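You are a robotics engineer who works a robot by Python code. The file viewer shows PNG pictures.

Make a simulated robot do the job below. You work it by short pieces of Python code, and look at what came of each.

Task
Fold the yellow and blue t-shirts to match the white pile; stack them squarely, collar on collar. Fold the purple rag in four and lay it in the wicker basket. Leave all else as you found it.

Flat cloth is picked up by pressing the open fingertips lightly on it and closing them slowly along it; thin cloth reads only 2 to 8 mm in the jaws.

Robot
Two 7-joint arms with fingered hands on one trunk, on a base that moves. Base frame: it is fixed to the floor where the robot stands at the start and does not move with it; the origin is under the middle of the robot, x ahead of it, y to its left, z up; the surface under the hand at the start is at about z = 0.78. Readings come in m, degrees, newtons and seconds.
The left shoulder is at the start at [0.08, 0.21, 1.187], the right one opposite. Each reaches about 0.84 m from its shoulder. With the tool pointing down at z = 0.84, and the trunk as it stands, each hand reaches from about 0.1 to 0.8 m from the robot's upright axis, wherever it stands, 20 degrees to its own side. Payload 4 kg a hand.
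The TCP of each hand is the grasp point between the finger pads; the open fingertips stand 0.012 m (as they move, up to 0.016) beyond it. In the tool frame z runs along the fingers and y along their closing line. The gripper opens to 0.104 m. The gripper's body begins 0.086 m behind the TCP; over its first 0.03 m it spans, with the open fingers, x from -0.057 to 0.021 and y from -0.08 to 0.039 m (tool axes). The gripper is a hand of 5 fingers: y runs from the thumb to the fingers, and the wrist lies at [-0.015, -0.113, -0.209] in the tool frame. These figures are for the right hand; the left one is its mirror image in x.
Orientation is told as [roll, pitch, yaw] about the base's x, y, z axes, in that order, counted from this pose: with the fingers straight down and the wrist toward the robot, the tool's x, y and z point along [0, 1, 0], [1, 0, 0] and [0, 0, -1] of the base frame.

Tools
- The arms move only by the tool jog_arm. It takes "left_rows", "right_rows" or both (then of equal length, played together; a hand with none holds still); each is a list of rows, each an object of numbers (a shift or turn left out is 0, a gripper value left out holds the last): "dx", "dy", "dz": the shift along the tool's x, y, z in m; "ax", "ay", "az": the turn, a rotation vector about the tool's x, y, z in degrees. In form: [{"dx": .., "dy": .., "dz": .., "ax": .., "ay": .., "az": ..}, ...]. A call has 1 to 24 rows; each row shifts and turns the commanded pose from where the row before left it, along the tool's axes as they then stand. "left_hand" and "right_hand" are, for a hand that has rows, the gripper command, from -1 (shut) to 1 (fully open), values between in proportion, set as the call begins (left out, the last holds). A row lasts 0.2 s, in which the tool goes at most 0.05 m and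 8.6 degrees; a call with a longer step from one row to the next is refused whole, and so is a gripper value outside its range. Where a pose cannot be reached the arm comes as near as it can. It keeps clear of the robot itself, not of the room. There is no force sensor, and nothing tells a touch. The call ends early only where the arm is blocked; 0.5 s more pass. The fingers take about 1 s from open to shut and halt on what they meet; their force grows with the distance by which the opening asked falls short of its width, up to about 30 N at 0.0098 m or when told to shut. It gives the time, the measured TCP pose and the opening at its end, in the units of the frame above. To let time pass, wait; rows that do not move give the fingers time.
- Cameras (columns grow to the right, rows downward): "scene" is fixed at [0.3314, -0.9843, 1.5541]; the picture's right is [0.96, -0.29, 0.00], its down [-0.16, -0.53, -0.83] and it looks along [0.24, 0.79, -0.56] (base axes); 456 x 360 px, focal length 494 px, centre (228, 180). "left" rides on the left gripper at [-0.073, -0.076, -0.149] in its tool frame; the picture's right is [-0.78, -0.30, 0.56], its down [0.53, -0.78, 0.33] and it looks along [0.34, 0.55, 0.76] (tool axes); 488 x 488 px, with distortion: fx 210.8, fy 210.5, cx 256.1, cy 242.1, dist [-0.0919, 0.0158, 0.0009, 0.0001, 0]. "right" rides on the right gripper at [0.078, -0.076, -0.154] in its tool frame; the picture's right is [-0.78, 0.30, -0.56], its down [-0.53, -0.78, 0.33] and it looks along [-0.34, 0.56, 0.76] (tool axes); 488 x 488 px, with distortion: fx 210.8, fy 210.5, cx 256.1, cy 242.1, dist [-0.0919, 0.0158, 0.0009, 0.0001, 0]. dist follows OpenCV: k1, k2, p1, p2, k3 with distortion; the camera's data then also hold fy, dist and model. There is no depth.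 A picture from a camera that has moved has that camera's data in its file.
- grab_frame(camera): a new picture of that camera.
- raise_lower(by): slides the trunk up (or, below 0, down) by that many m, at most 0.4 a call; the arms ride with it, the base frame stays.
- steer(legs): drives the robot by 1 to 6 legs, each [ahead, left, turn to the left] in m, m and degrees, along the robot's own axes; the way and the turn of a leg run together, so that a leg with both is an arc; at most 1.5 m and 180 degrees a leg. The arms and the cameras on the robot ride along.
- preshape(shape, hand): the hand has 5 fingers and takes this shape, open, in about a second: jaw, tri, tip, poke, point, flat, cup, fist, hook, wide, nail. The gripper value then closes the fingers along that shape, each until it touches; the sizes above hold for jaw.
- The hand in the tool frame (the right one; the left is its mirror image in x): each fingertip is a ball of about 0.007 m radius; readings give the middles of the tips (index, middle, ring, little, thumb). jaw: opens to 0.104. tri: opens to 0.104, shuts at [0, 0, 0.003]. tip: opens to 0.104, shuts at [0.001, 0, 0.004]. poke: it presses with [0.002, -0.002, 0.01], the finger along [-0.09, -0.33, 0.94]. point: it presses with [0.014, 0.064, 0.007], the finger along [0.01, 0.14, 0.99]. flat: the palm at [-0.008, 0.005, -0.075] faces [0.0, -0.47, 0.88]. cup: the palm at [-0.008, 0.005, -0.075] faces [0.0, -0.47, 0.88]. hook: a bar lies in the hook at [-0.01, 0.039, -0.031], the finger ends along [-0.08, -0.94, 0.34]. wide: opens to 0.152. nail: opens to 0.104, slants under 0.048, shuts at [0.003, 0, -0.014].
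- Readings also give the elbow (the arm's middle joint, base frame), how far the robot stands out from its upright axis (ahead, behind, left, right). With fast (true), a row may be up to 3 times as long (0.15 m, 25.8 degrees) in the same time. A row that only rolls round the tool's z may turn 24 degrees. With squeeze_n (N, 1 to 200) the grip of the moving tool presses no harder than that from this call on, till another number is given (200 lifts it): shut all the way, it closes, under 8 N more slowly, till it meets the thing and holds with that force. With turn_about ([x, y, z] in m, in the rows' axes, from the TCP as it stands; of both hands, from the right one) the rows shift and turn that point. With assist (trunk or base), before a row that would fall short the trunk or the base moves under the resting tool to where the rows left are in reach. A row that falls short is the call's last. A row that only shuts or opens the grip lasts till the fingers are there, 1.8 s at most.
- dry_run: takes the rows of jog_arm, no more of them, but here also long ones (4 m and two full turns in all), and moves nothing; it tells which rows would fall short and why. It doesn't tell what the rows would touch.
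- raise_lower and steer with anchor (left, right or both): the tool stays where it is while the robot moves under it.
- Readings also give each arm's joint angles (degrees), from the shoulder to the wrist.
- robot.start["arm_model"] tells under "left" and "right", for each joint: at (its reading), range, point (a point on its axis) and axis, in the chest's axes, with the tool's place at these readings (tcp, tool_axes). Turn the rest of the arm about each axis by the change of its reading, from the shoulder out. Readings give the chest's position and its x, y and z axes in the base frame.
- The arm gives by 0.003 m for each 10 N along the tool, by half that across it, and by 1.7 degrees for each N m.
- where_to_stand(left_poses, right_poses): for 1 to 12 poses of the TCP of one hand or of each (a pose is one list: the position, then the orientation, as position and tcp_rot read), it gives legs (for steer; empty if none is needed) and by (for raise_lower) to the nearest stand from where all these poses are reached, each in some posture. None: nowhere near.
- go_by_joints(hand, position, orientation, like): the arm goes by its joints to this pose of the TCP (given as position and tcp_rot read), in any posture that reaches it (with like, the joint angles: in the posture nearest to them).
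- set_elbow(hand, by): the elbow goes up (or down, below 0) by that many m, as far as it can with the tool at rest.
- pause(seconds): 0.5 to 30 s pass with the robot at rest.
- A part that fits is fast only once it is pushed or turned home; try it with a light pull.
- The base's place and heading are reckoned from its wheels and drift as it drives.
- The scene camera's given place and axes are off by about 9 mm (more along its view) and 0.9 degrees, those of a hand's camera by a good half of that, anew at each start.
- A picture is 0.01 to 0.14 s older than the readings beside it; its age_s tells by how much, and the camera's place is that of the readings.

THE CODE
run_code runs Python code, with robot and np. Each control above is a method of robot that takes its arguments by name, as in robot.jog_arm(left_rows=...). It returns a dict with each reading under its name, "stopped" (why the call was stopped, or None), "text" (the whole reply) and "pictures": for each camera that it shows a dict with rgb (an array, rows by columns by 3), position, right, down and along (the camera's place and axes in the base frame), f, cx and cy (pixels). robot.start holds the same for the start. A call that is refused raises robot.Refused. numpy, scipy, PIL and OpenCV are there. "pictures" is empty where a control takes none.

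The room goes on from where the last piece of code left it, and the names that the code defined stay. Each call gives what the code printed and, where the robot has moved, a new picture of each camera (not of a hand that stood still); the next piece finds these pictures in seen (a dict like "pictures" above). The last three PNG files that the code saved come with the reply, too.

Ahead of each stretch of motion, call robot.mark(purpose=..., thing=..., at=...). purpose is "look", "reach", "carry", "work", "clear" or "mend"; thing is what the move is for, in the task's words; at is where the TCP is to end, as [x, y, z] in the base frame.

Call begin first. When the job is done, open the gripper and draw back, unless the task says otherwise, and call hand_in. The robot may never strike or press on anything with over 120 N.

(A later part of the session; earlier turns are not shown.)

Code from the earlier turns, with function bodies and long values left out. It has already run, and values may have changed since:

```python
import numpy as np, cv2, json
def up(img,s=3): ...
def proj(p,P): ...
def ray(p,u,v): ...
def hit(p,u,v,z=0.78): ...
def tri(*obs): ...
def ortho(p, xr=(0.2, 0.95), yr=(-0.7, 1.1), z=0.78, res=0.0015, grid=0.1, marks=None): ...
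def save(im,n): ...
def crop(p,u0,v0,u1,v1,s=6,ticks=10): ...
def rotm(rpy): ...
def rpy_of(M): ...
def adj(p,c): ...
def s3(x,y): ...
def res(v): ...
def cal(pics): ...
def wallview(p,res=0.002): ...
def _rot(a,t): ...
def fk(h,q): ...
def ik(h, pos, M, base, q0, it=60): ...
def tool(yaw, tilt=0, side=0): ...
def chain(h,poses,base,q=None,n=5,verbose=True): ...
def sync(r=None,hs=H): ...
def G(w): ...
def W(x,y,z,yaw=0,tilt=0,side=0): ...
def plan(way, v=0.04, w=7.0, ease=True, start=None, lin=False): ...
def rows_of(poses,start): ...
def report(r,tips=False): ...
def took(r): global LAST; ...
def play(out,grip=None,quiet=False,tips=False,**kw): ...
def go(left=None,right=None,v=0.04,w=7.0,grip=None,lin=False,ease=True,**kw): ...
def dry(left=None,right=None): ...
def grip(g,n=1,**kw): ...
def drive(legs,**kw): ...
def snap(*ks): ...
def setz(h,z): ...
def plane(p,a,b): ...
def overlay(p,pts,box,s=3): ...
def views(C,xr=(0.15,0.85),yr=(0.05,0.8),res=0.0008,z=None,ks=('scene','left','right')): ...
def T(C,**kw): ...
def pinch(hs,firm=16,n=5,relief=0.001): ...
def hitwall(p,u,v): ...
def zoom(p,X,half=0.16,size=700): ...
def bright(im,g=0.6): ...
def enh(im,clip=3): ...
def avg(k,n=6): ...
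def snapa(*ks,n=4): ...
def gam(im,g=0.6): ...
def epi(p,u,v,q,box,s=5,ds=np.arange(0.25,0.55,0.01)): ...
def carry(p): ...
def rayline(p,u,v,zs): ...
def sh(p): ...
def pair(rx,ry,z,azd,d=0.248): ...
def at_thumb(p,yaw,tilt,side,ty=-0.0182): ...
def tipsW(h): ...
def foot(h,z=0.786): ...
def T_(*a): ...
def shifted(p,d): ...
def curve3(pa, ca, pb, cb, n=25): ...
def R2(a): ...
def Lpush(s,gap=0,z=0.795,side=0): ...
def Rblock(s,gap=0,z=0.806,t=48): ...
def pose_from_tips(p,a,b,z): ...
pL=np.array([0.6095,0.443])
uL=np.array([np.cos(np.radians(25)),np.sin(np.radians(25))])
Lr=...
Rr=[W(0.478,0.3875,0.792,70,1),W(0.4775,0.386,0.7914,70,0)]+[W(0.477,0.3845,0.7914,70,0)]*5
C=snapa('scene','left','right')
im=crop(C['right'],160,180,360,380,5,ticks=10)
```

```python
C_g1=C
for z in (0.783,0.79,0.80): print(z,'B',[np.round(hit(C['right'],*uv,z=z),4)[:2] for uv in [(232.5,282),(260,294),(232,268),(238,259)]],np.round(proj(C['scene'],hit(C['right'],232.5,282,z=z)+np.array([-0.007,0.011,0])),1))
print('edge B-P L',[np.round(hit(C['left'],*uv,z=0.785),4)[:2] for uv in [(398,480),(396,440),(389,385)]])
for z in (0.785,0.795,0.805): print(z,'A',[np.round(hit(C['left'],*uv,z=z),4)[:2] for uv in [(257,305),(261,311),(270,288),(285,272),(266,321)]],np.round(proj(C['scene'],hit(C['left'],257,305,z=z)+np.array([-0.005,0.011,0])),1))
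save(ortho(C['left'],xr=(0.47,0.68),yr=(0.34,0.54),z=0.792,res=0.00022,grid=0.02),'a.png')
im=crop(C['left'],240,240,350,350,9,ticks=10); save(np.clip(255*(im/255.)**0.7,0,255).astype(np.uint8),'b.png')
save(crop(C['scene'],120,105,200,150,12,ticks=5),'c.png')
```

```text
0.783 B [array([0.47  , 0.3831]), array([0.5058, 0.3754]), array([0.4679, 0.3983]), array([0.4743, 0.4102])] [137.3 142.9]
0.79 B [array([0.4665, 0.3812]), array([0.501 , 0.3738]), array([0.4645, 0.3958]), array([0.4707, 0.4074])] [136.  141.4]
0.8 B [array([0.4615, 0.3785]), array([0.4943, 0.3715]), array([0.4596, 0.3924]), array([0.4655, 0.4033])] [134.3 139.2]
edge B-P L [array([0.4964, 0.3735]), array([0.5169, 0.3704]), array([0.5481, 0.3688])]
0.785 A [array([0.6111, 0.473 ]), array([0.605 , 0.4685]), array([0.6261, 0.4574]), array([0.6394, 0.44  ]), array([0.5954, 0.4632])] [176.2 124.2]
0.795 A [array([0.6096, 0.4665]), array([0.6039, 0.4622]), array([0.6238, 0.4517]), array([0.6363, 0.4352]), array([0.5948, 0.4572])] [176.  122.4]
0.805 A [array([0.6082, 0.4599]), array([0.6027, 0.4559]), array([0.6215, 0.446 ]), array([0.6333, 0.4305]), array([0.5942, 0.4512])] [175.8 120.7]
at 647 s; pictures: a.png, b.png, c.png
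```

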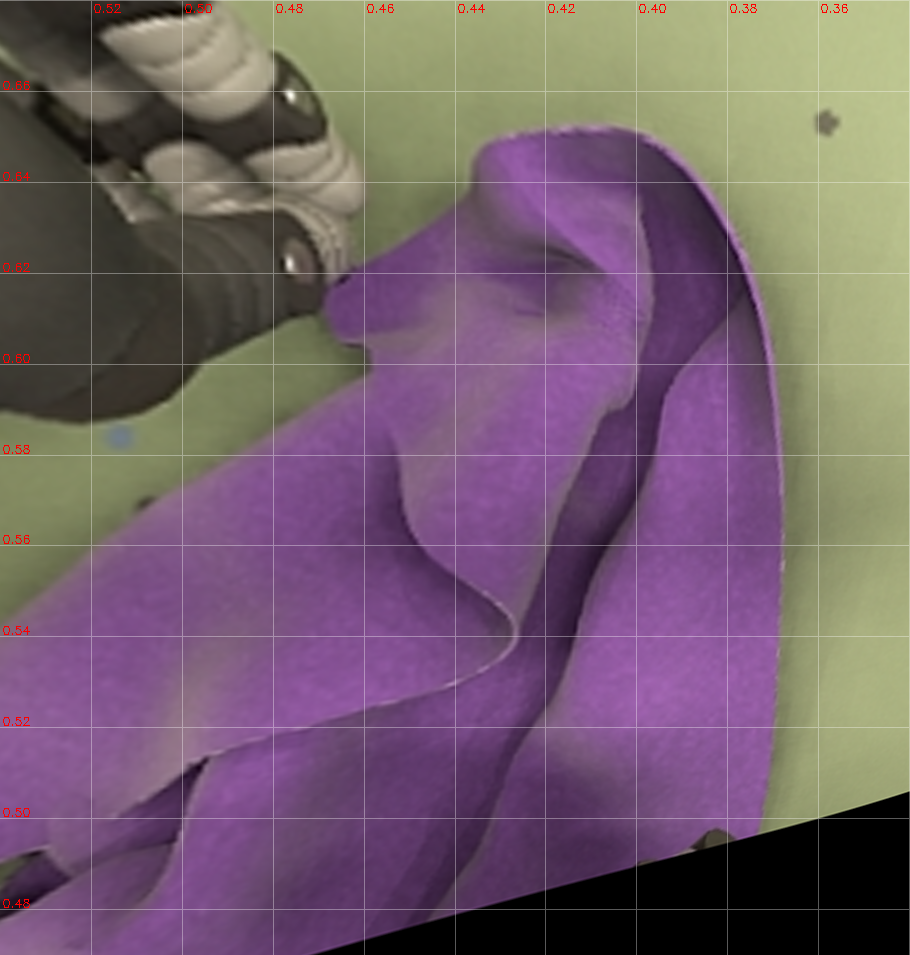

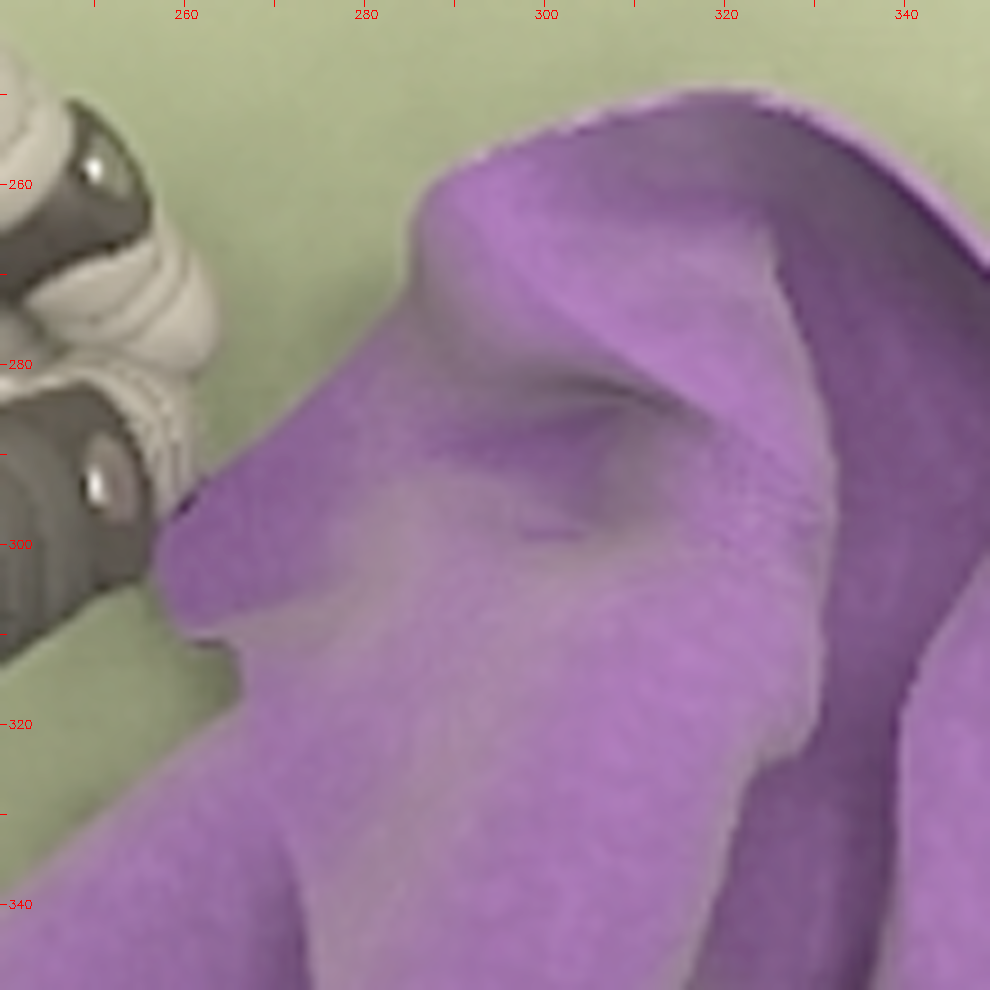

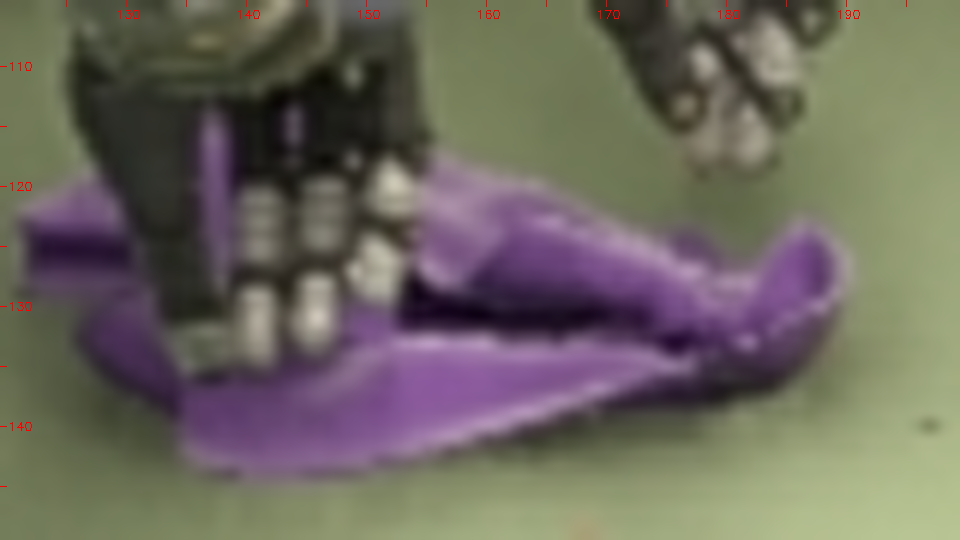

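```python
uL=np.array([np.cos(np.radians(38)),np.sin(np.radians(38))]); pL=np.array([0.601,0.4345])
Lp=[W(0.612,0.444,0.826,32,-6),W(*pL,0.812,38,-9),W(*pL,0.7952,38,-9)]
Lq=[W(*(pL+uL*0.015),0.7952,38,-9),W(*(pL+uL*0.032),0.7950,38,-8)]
dry(Lp+Lq,None)
robot.mark(purpose='mend',thing='purple rag',at=[0.626,0.454,0.792])
go(Lp,None,v=0.007,w=4,grip={'left':0.034},tips=True)
C=snapa('left'); save(crop(C['left'],190,200,380,390,5,ticks=10),'a.png')
go(Lq,None,v=0.007,w=4,tips=True)
C=snapa('scene','left'); save(crop(C['left'],190,200,380,390,5,ticks=10),'b.png')
save(crop(C['scene'],110,85,220,160,9),'c.png')
```

```text
every row is in reach
left fingertips at the last pose, as now bent (base frame): [[0.63, 0.45, 0.792], [0.62, 0.464, 0.792], [0.612, 0.478, 0.795], [0.606, 0.493, 0.806], [0.619, 0.451, 0.795]]
t=649.2 stop=None base=[-0.0192, 0.3402, -0.3] chest z=1.1878
 l pos=[0.6012, 0.4349, 0.7963] rot=[0.0, 8.7, 38.0] open=0.0337 err_mm=[0.2 0.4 1.1] 0.3deg elb=[0.313, 0.609, 1.037] q=[9, 61, -73, 54, 29, -81, 83]
   tips=[[-0.0059, 0.0248, 0.0042], [0.0112, 0.0242, 0.0038], [0.0275, 0.0239, -0.0011], [0.0421, 0.0258, -0.012], [-0.0003, -0.0243, 0.0026]] z=[0.7884 0.7889 0.7938 0.8043 0.7974]
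 r pos=[0.4693, 0.3798, 0.8252] rot=[0.2, 0.1, 71.8] open=0.0 err_mm=[-0.7  1.8  0.2] 0.3deg elb=[0.347, 0.102, 1.267] q=[3, 102, -145, 79, 3, 12, 106]
   tips=[[0.0057, 0.0072, 0.004], [-0.0118, 0.0027, 0.0039], [-0.0289, 0.0038, 0.0], [-0.0422, 0.0044, -0.013], [0.0006, -0.0029, 0.0037]] z=[0.8212 0.8213 0.8251 0.838  0.8215]
t=650.9 stop=None base=[-0.0192, 0.3402, -0.3] chest z=1.1872
 l pos=[0.6265, 0.4546, 0.7962] rot=[-0.1, 8.2, 38.0] open=0.0329 err_mm=[0.3 0.4 1.2] 0.2deg elb=[0.32, 0.609, 1.047] q=[9, 63, -74, 48, 31, -76, 80]
   tips=[[-0.0059, 0.0248, 0.0042], [0.0112, 0.0242, 0.0038], [0.0275, 0.0239, -0.0011], [0.0421, 0.0258, -0.012], [-0.0003, -0.0243, 0.0026]] z=[0.7885 0.789  0.7938 0.8043 0.7971]
 r pos=[0.469, 0.3797, 0.8254] rot=[0.2, 0.1, 71.8] open=0.0 err_mm=[-1.   1.7  0.4] 0.3deg elb=[0.346, 0.102, 1.267] q=[3, 102, -145, 79, 3, 12, 106]
   tips=[[0.0057, 0.0072, 0.004], [-0.0118, 0.0027, 0.0039], [-0.0289, 0.0038, 0.0], [-0.0422, 0.0044, -0.013], [0.0006, -0.0029, 0.0037]] z=[0.8214 0.8215 0.8253 0.8382 0.8217]
at 651 s; pictures: scene, left, a.png, b.png, c.png
```

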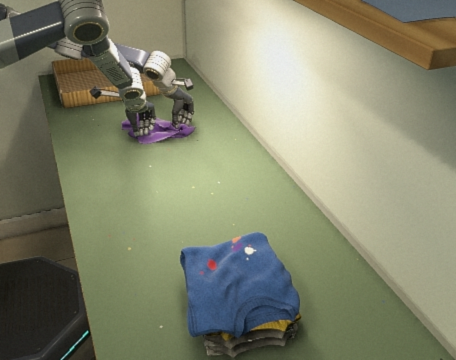

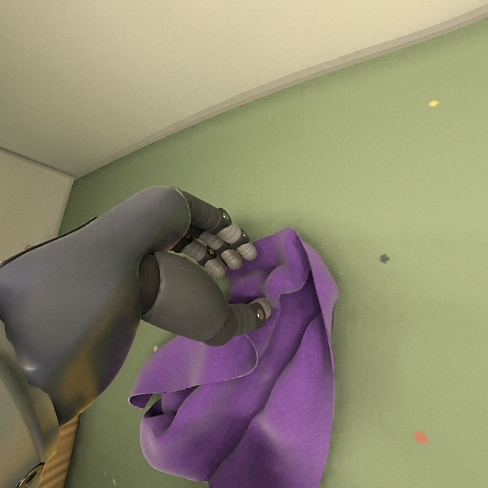

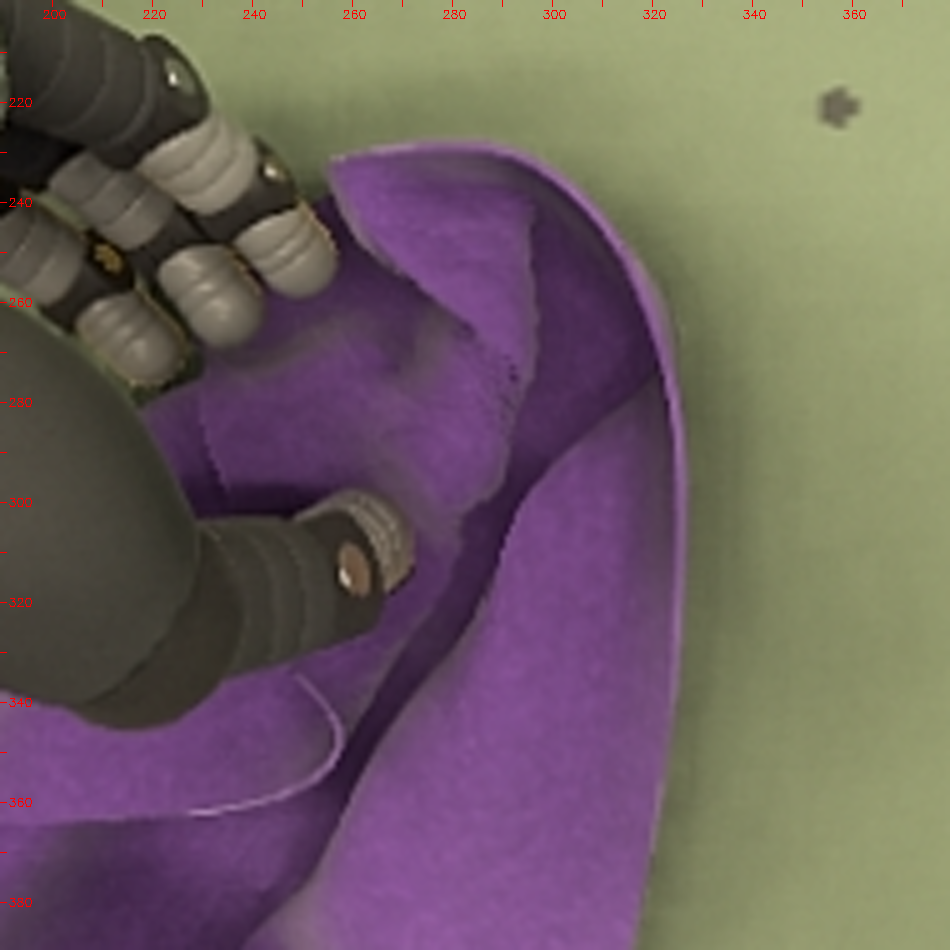

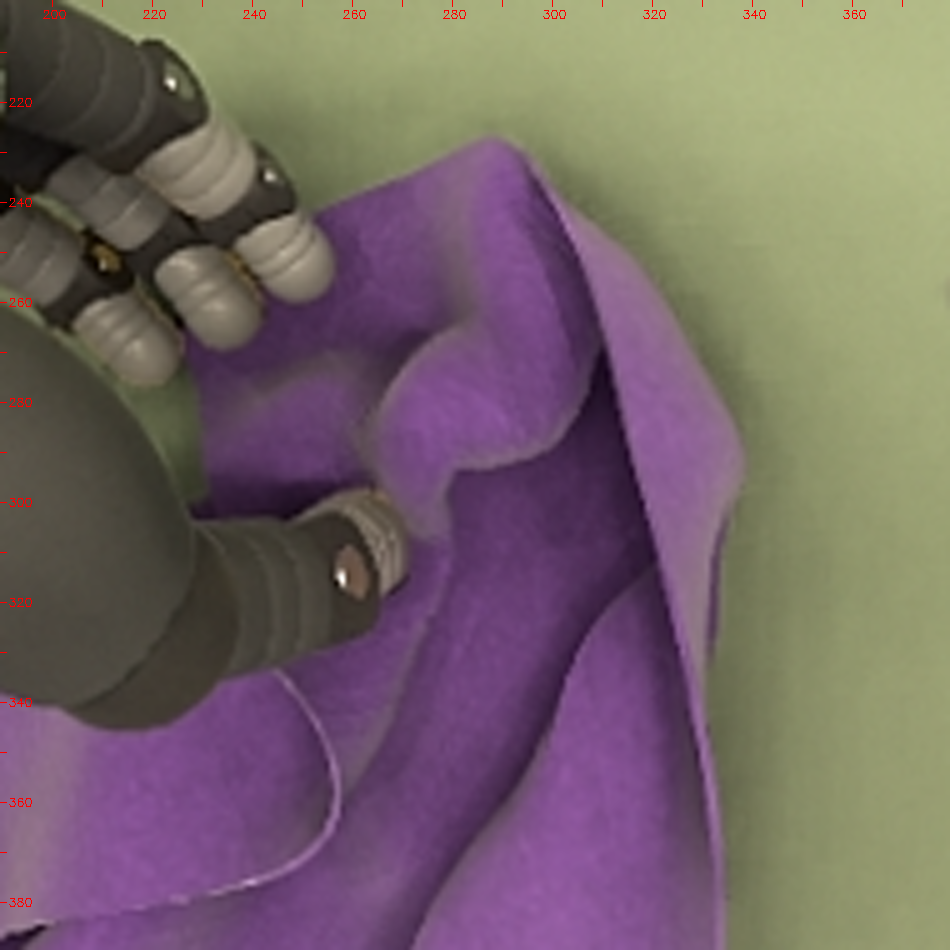

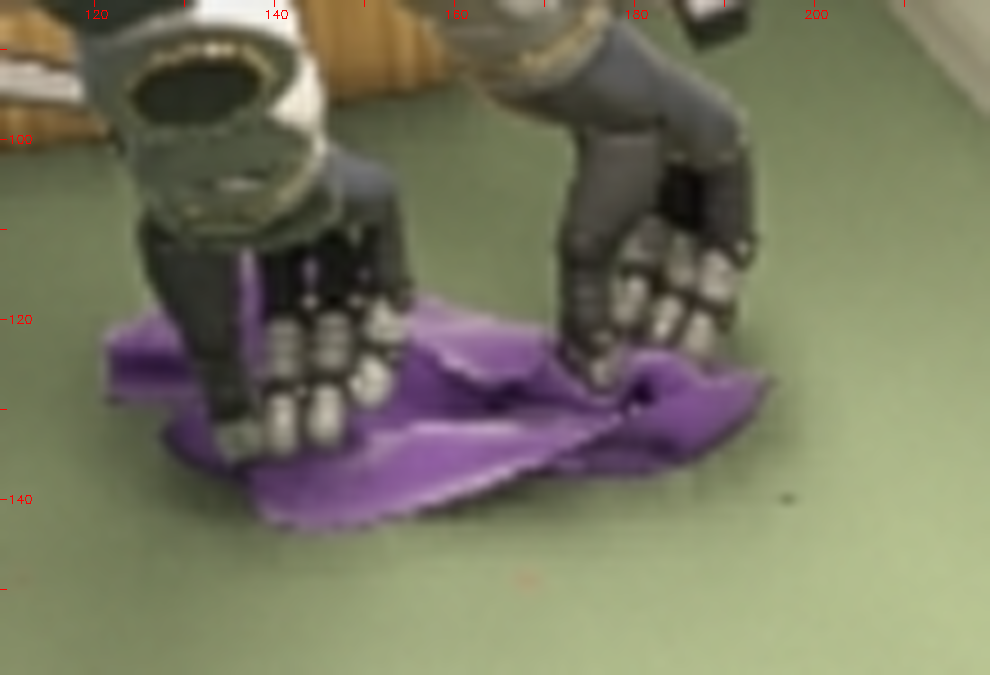

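```python
p=pL+uL*0.033
play({'left':[W(*p,0.7935,38,-4),W(*p,0.7916,38,0)]},quiet=True)
play({'left':[W(*(p+uL*0.002),0.7914,38,0)]*7},{'left':0},squeeze_n=7.5,tips=True)
C=snapa('left'); save(crop(C['left'],190,200,380,390,5,ticks=10),'a.png')
go([W(p[0]+0.002,p[1]+0.002,0.822,28,0)],None,v=0.012,w=5,tips=True)
C=snapa('scene','left','right'); save(crop(C['left'],190,200,380,390,5,ticks=10),'b.png')
save(crop(C['scene'],110,85,220,160,9),'c.png')
```

```text
t=653.7 stop=None base=[-0.0191, 0.3402, -0.3] chest z=1.1872
 l pos=[0.6286, 0.4561, 0.7935] rot=[-0.2, 0.3, 38.0] open=0.0056 err_mm=[0.  0.1 2.1] 0.4deg elb=[0.316, 0.61, 1.041] q=[9, 62, -78, 51, 23, -76, 87]
   tips=[[-0.0062, 0.0023, 0.0038], [0.0114, 0.0011, 0.0042], [0.0281, 0.0007, 0.0009], [0.0435, 0.0016, -0.0119], [-0.0003, -0.024, 0.0024]] z=[0.7897 0.7893 0.7925 0.8052 0.7912]
 r pos=[0.4692, 0.3797, 0.8252] rot=[0.2, 0.1, 71.8] open=0.0 err_mm=[-0.8  1.7  0.2] 0.3deg elb=[0.346, 0.102, 1.267] q=[3, 102, -145, 79, 3, 12, 106]
   tips=[[0.0057, 0.0072, 0.004], [-0.0118, 0.0027, 0.0039], [-0.0289, 0.0038, 0.0], [-0.0422, 0.0044, -0.013], [0.0006, -0.0029, 0.0037]] z=[0.8212 0.8213 0.8251 0.838  0.8215]
t=655.9 stop=None base=[-0.0191, 0.3402, -0.3] chest z=1.1872
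 l pos=[0.6295, 0.4576, 0.8226] rot=[-0.1, -0.3, 28.0] open=0.0 err_mm=[0.5 0.8 0.6] 0.3deg elb=[0.312, 0.636, 1.046] q=[15, 63, -78, 60, 24, -75, 78]
   tips=[[-0.0058, 0.0005, 0.0028], [0.011, -0.0012, 0.0034], [0.0281, 0.0007, 0.0009], [0.0435, 0.0016, -0.0119], [-0.0004, -0.0152, 0.0024]] z=[0.8198 0.8192 0.8217 0.8344 0.8201]
 r pos=[0.4694, 0.3798, 0.8251] rot=[0.2, 0.1, 71.8] open=0.0 err_mm=[-0.6  1.8  0.1] 0.3deg elb=[0.346, 0.102, 1.267] q=[3, 102, -145, 79, 3, 12, 106]
   tips=[[0.0057, 0.0072, 0.004], [-0.0118, 0.0027, 0.0039], [-0.0289, 0.0038, 0.0], [-0.0422, 0.0044, -0.013], [0.0006, -0.0029, 0.0037]] z=[0.8211 0.8212 0.825  0.8379 0.8214]
at 656 s; pictures: scene, left, a.png, b.png, c.png
```

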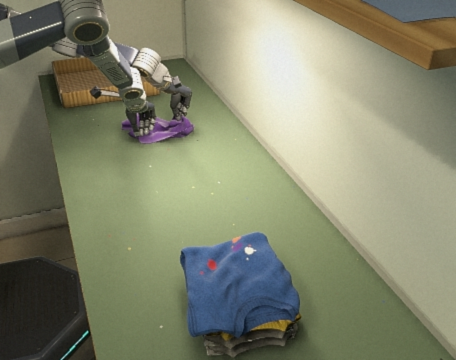

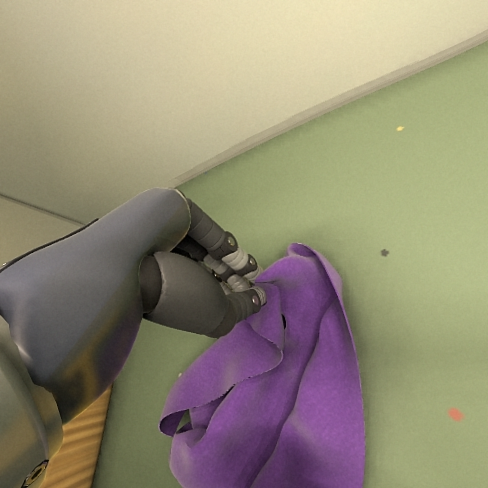

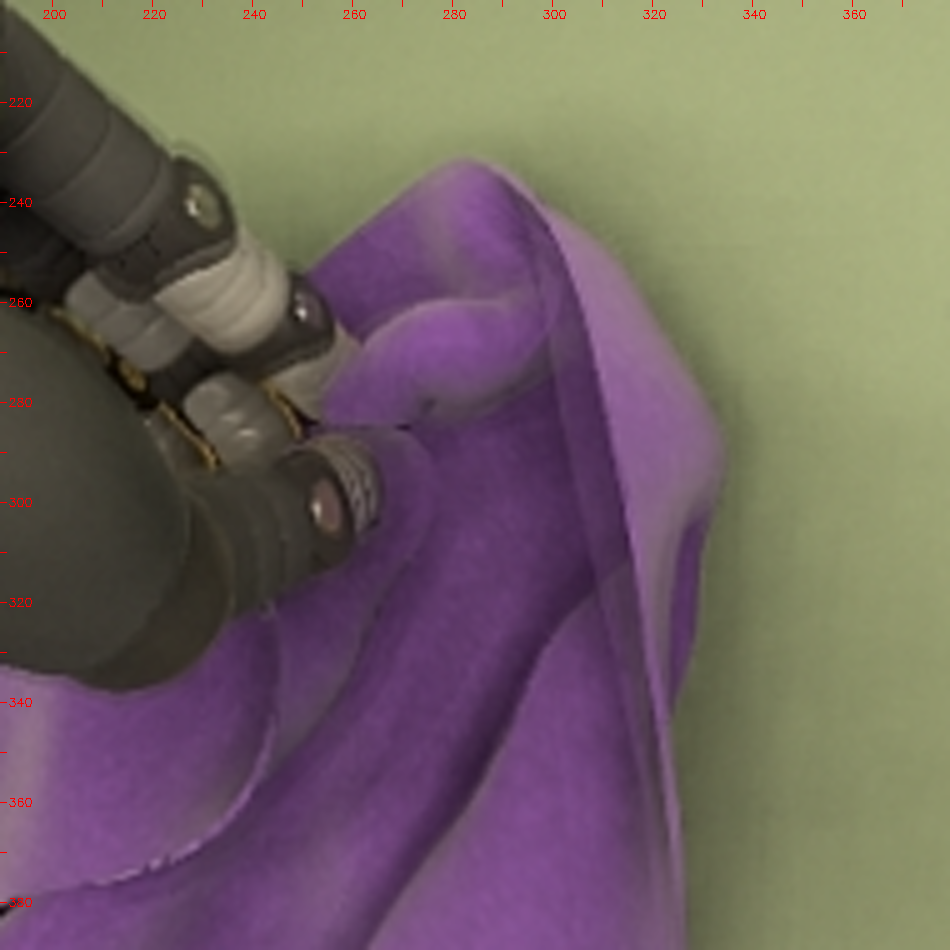

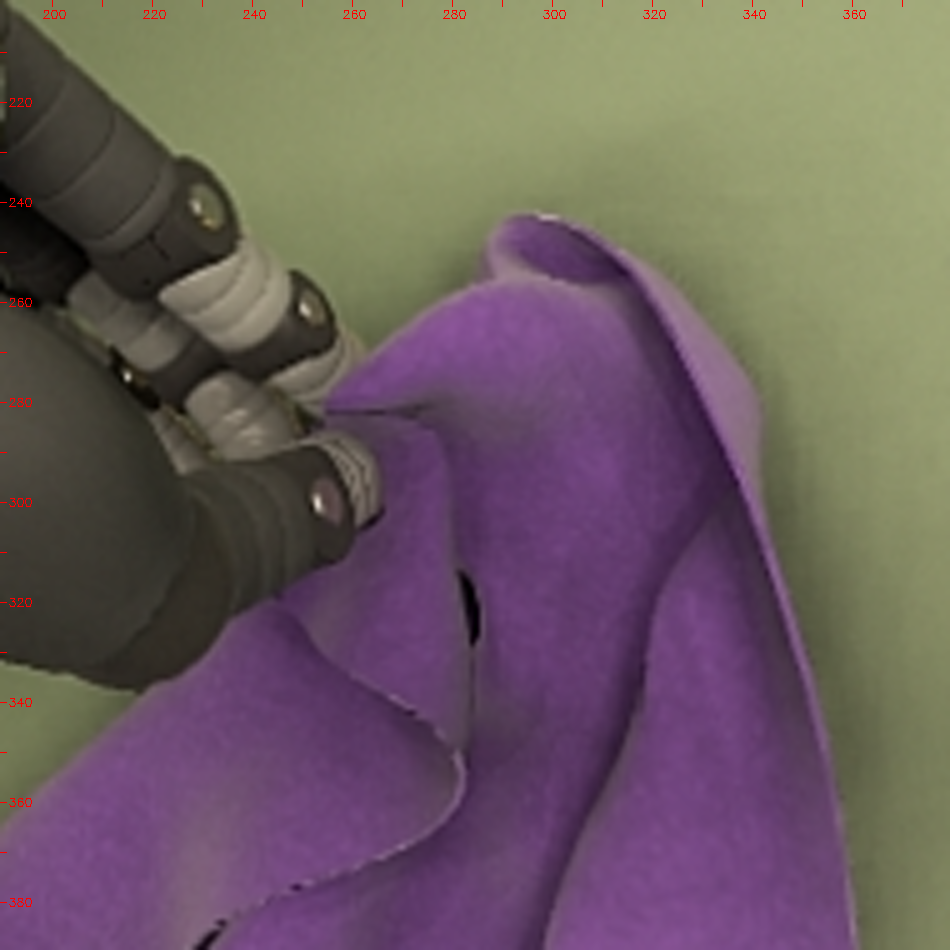

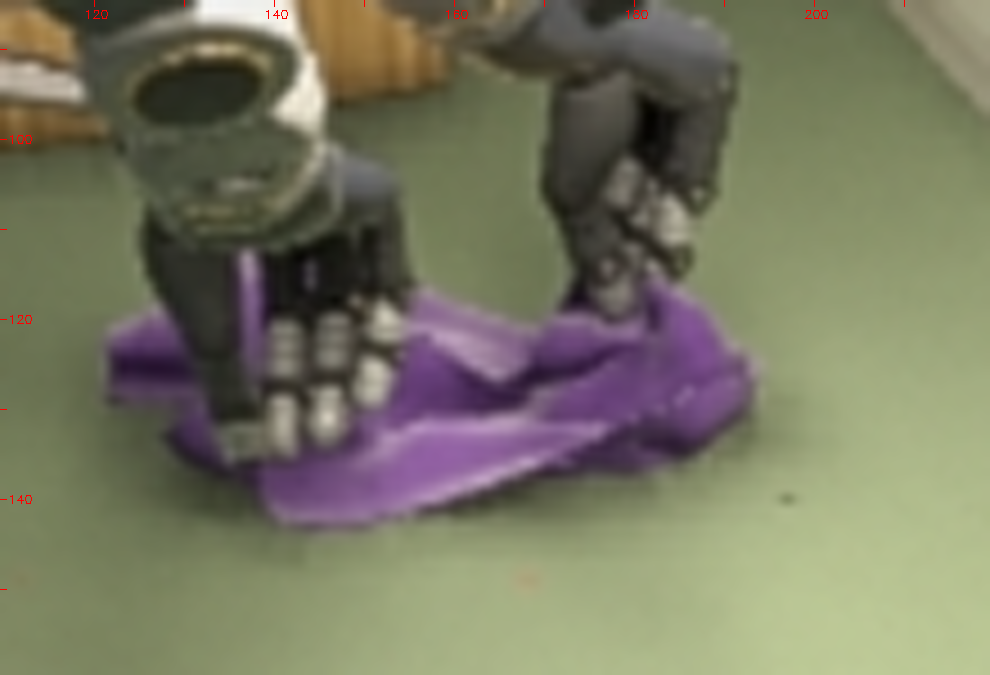

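```python
im=crop(C['right'],190,190,340,340,7,ticks=10); save(np.clip(255*(im/255.)**0.75,0,255).astype(np.uint8),'b.png')
save(ortho(C['right'],xr=(0.42,0.56),yr=(0.33,0.50),z=0.786,res=0.0002,grid=0.02),'a.png')
print('edge B-P L',[np.round(hit(C['left'],*uv,z=0.785),4)[:2] for uv in [(367,480),(365,440),(360,390)]])
save(crop(C['left'],150,330,400,488,4,ticks=10),'c.png')
```

```text
edge B-P L [array([0.5079, 0.3757]), array([0.5294, 0.3766]), array([0.5587, 0.3795])]
at 656 s; pictures: b.png, a.png, c.png
```

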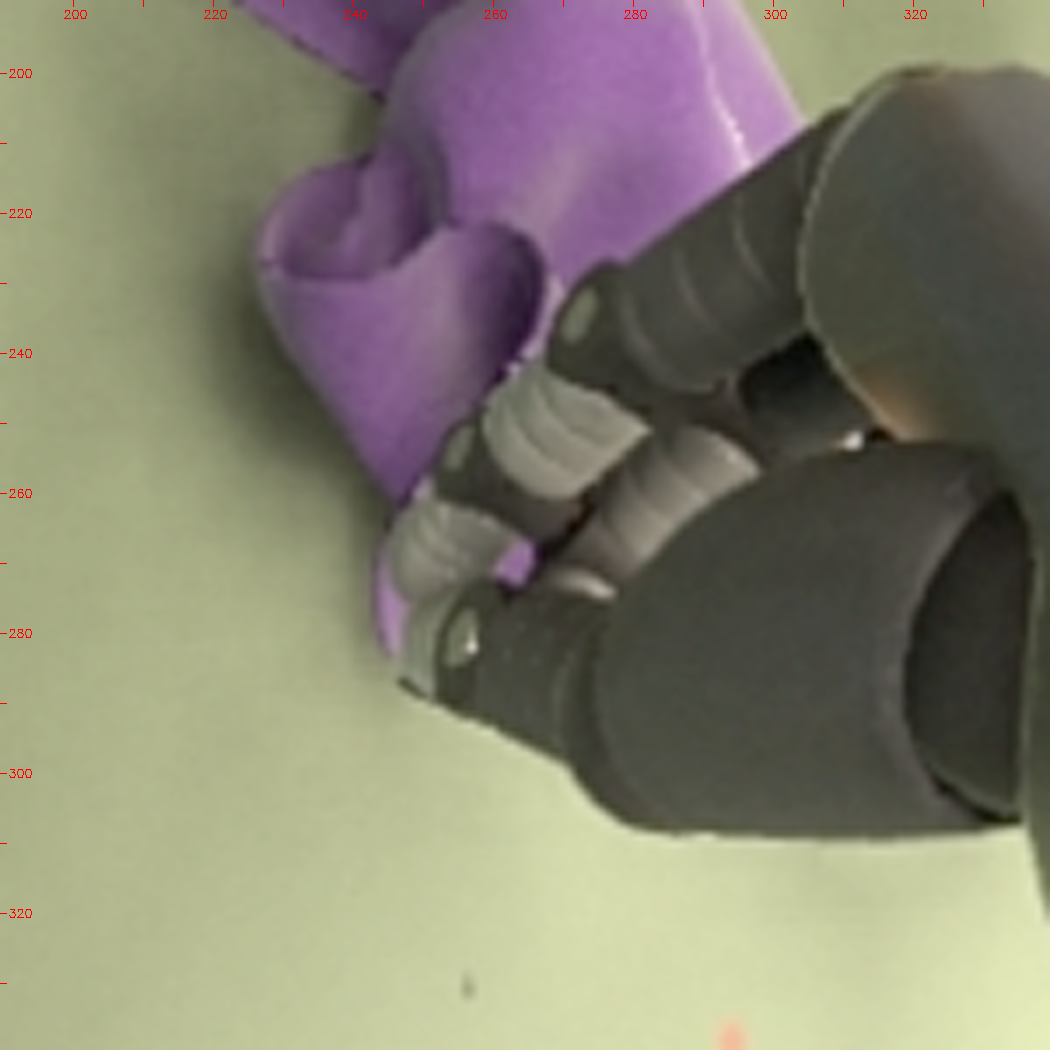

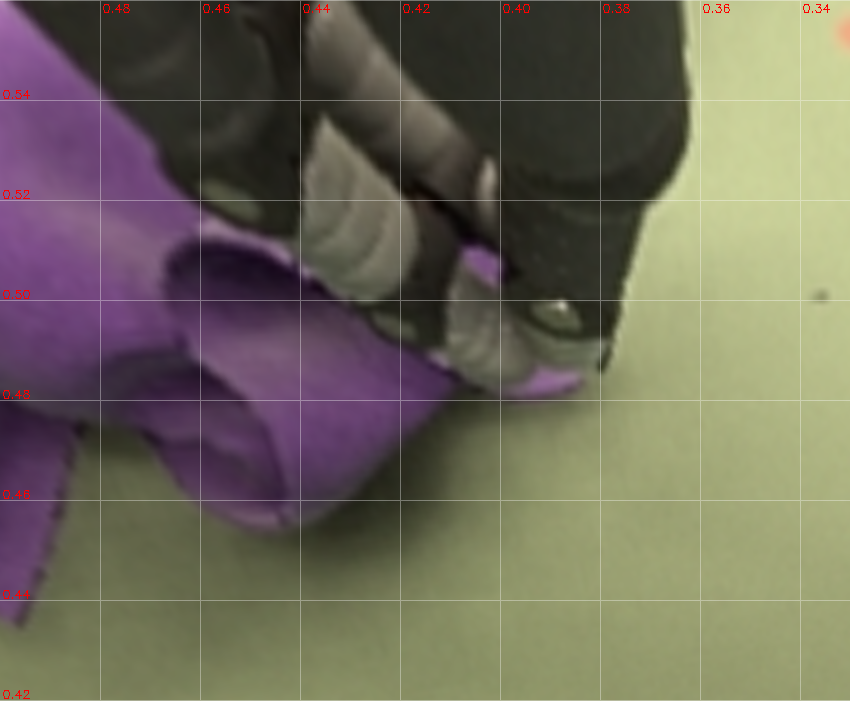

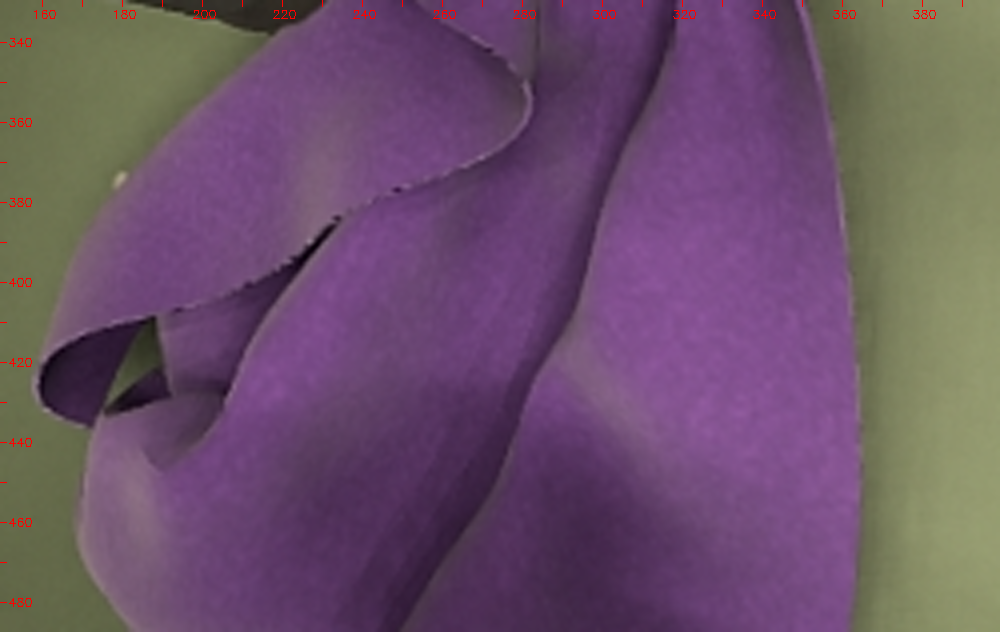

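```python
uR=np.array([np.cos(np.radians(78)),np.sin(np.radians(78))]); pR=np.array([0.5075,0.4075])
Rp=[W(0.492,0.396,0.830,75,5),W(*pR,0.814,78,9),W(*pR,0.7943,78,9)]
Rq=[W(*(pR-uR*0.012),0.7943,78,9),W(*(pR-uR*0.024),0.7938,78,7)]
dry(None,Rp+Rq)
robot.mark(purpose='mend',thing='purple rag',at=[0.503,0.384,0.792])
go(None,Rp,v=0.008,w=4,grip={'right':0.034},quiet=True)
C=snapa('right'); save(crop(C['right'],180,190,350,350,6,ticks=10),'a.png')
go(None,Rq,v=0.007,w=4,tips=True)
C=snapa('scene','right'); save(crop(C['right'],180,190,350,350,6,ticks=10),'b.png')
```

```text
every row is in reach
right fingertips at the last pose, as now bent (base frame): [[0.498, 0.393, 0.791], [0.515, 0.386, 0.791], [0.53, 0.383, 0.795], [0.545, 0.379, 0.808], [0.502, 0.383, 0.791]]
t=660.0 stop=None base=[-0.0191, 0.3403, -0.3] chest z=1.1864
 l pos=[0.6291, 0.4576, 0.8224] rot=[-0.1, -0.2, 28.1] open=0.0 err_mm=[0.1 0.8 0.4] 0.2deg elb=[0.312, 0.636, 1.046] q=[15, 63, -78, 60, 24, -75, 78]
   tips=[[-0.0058, 0.0005, 0.0028], [0.011, -0.0012, 0.0034], [0.0281, 0.0007, 0.0009], [0.0435, 0.0016, -0.0119], [-0.0004, -0.0153, 0.0026]] z=[0.8196 0.819  0.8215 0.8342 0.8197]
 r pos=[0.5024, 0.3863, 0.7948] rot=[0.0, -6.7, 77.9] open=0.0352 err_mm=[-0.1  2.3  1. ] 0.3deg elb=[0.352, 0.068, 1.191] q=[9, 88, -135, 65, -4, 22, 94]
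   tips=[[0.0061, 0.0234, 0.0041], [-0.0106, 0.0241, 0.004], [-0.0277, 0.0241, -0.0009], [-0.0433, 0.0257, -0.0125], [-0.0004, -0.0245, 0.0035]] z=[0.7935 0.7936 0.7985 0.8102 0.7885]
at 660 s; pictures: scene, right, a.png, b.png
```

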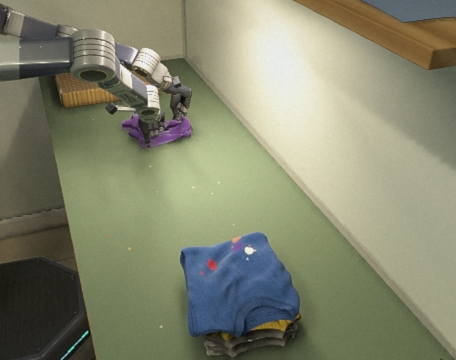

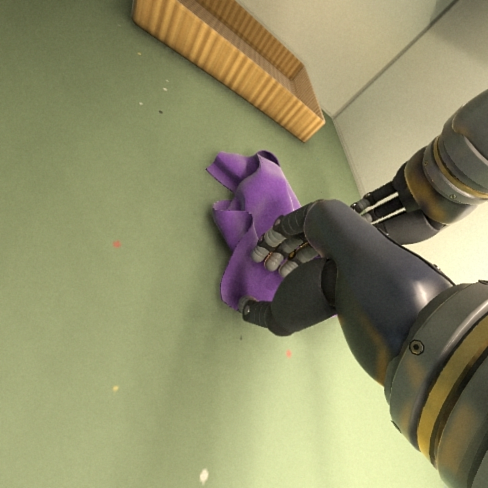

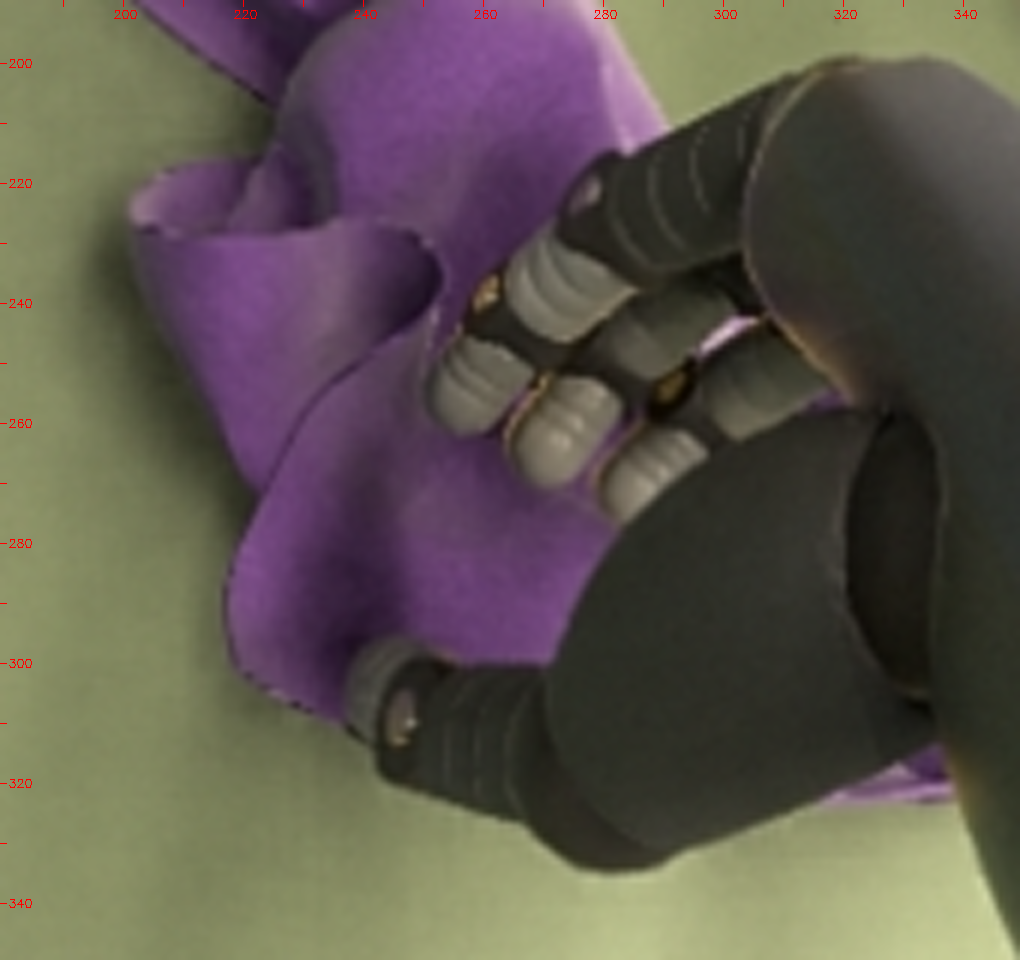

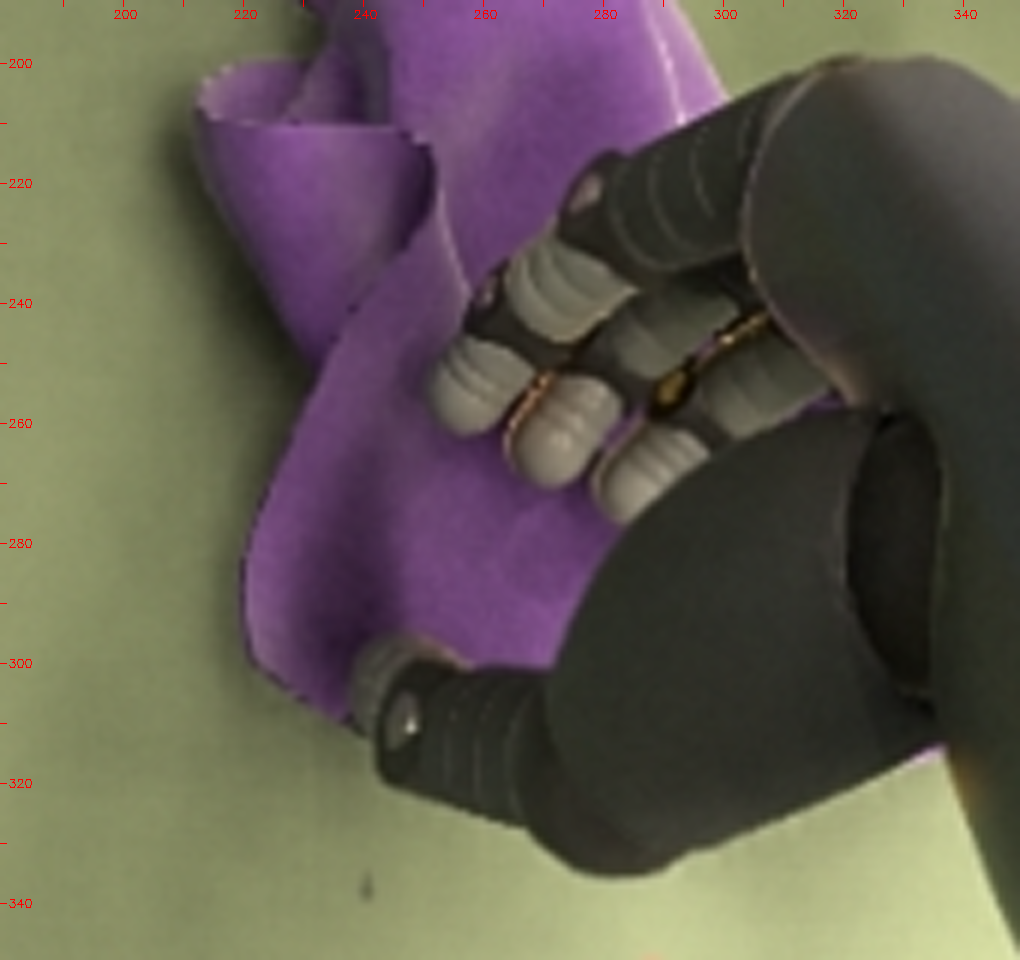

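```python
p=pR-uR*0.026
play({'right':[W(*p,0.7925,78,3),W(*p,0.7916,78,0.5)]},quiet=True)
play({'right':[W(*p,0.7915,78,0.5)]*7},{'right':0},squeeze_n=7.5,tips=True)
go(None,[W(p[0]-0.012,p[1]-0.004,0.825,80,0)],v=0.012,w=5,tips=True)
C=snapa('scene','left','right'); save(crop(C['right'],180,190,350,350,6,ticks=10),'b.png')
save(crop(C['scene'],110,85,220,160,9),'c.png')
```

```text
t=663.2 stop=None base=[-0.0192, 0.3402, -0.3] chest z=1.1869
 l pos=[0.6287, 0.4573, 0.8227] rot=[-0.1, -0.3, 28.1] open=0.0 err_mm=[-0.3  0.5  0.7] 0.3deg elb=[0.312, 0.635, 1.046] q=[15, 63, -78, 60, 24, -75, 78]
   tips=[[-0.0058, 0.0005, 0.0028], [0.011, -0.0012, 0.0034], [0.0281, 0.0007, 0.0009], [0.0435, 0.0016, -0.0119], [-0.0004, -0.0153, 0.0026]] z=[0.8199 0.8193 0.8218 0.8345 0.82  ]
 r pos=[0.5016, 0.3833, 0.793] rot=[0.0, -0.4, 78.0] open=0.0 err_mm=[-0.5  1.2  1.5] 0.1deg elb=[0.356, 0.099, 1.213] q=[3, 92, -140, 64, -6, 23, 104]
   tips=[[0.0063, 0.003, 0.0037], [-0.0111, 0.0028, 0.0046], [-0.0281, -0.0005, 0.0016], [-0.0433, 0.0007, -0.0123], [-0.0009, -0.0105, 0.0042]] z=[0.7893 0.7884 0.7914 0.8053 0.7887]
t=665.0 stop=None base=[-0.0192, 0.3402, -0.3] chest z=1.1879
 l pos=[0.629, 0.4573, 0.8224] rot=[-0.1, -0.2, 28.1] open=0.0 err_mm=[-0.   0.5  0.4] 0.2deg elb=[0.311, 0.635, 1.046] q=[15, 63, -78, 60, 24, -75, 78]
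   tips=[[-0.0058, 0.0005, 0.0028], [0.011, -0.0012, 0.0034], [0.0281, 0.0007, 0.0009], [0.0435, 0.0016, -0.0119], [-0.0004, -0.0153, 0.0026]] z=[0.8196 0.819  0.8215 0.8342 0.8197]
 r pos=[0.4896, 0.3795, 0.8248] rot=[0.0, 0.1, 79.8] open=0.0 err_mm=[-0.5  1.4 -0.2] 0.2deg elb=[0.351, 0.085, 1.239] q=[6, 97, -138, 70, -13, 24, 109]
   tips=[[0.0067, 0.0043, 0.0048], [-0.0093, 0.0028, 0.0042], [-0.0284, -0.0015, 0.0], [-0.0433, 0.0007, -0.0123], [0.0001, -0.0091, 0.0045]] z=[0.82   0.8206 0.8248 0.8371 0.8203]
at 665 s; pictures: scene, right, b.png, c.png
```

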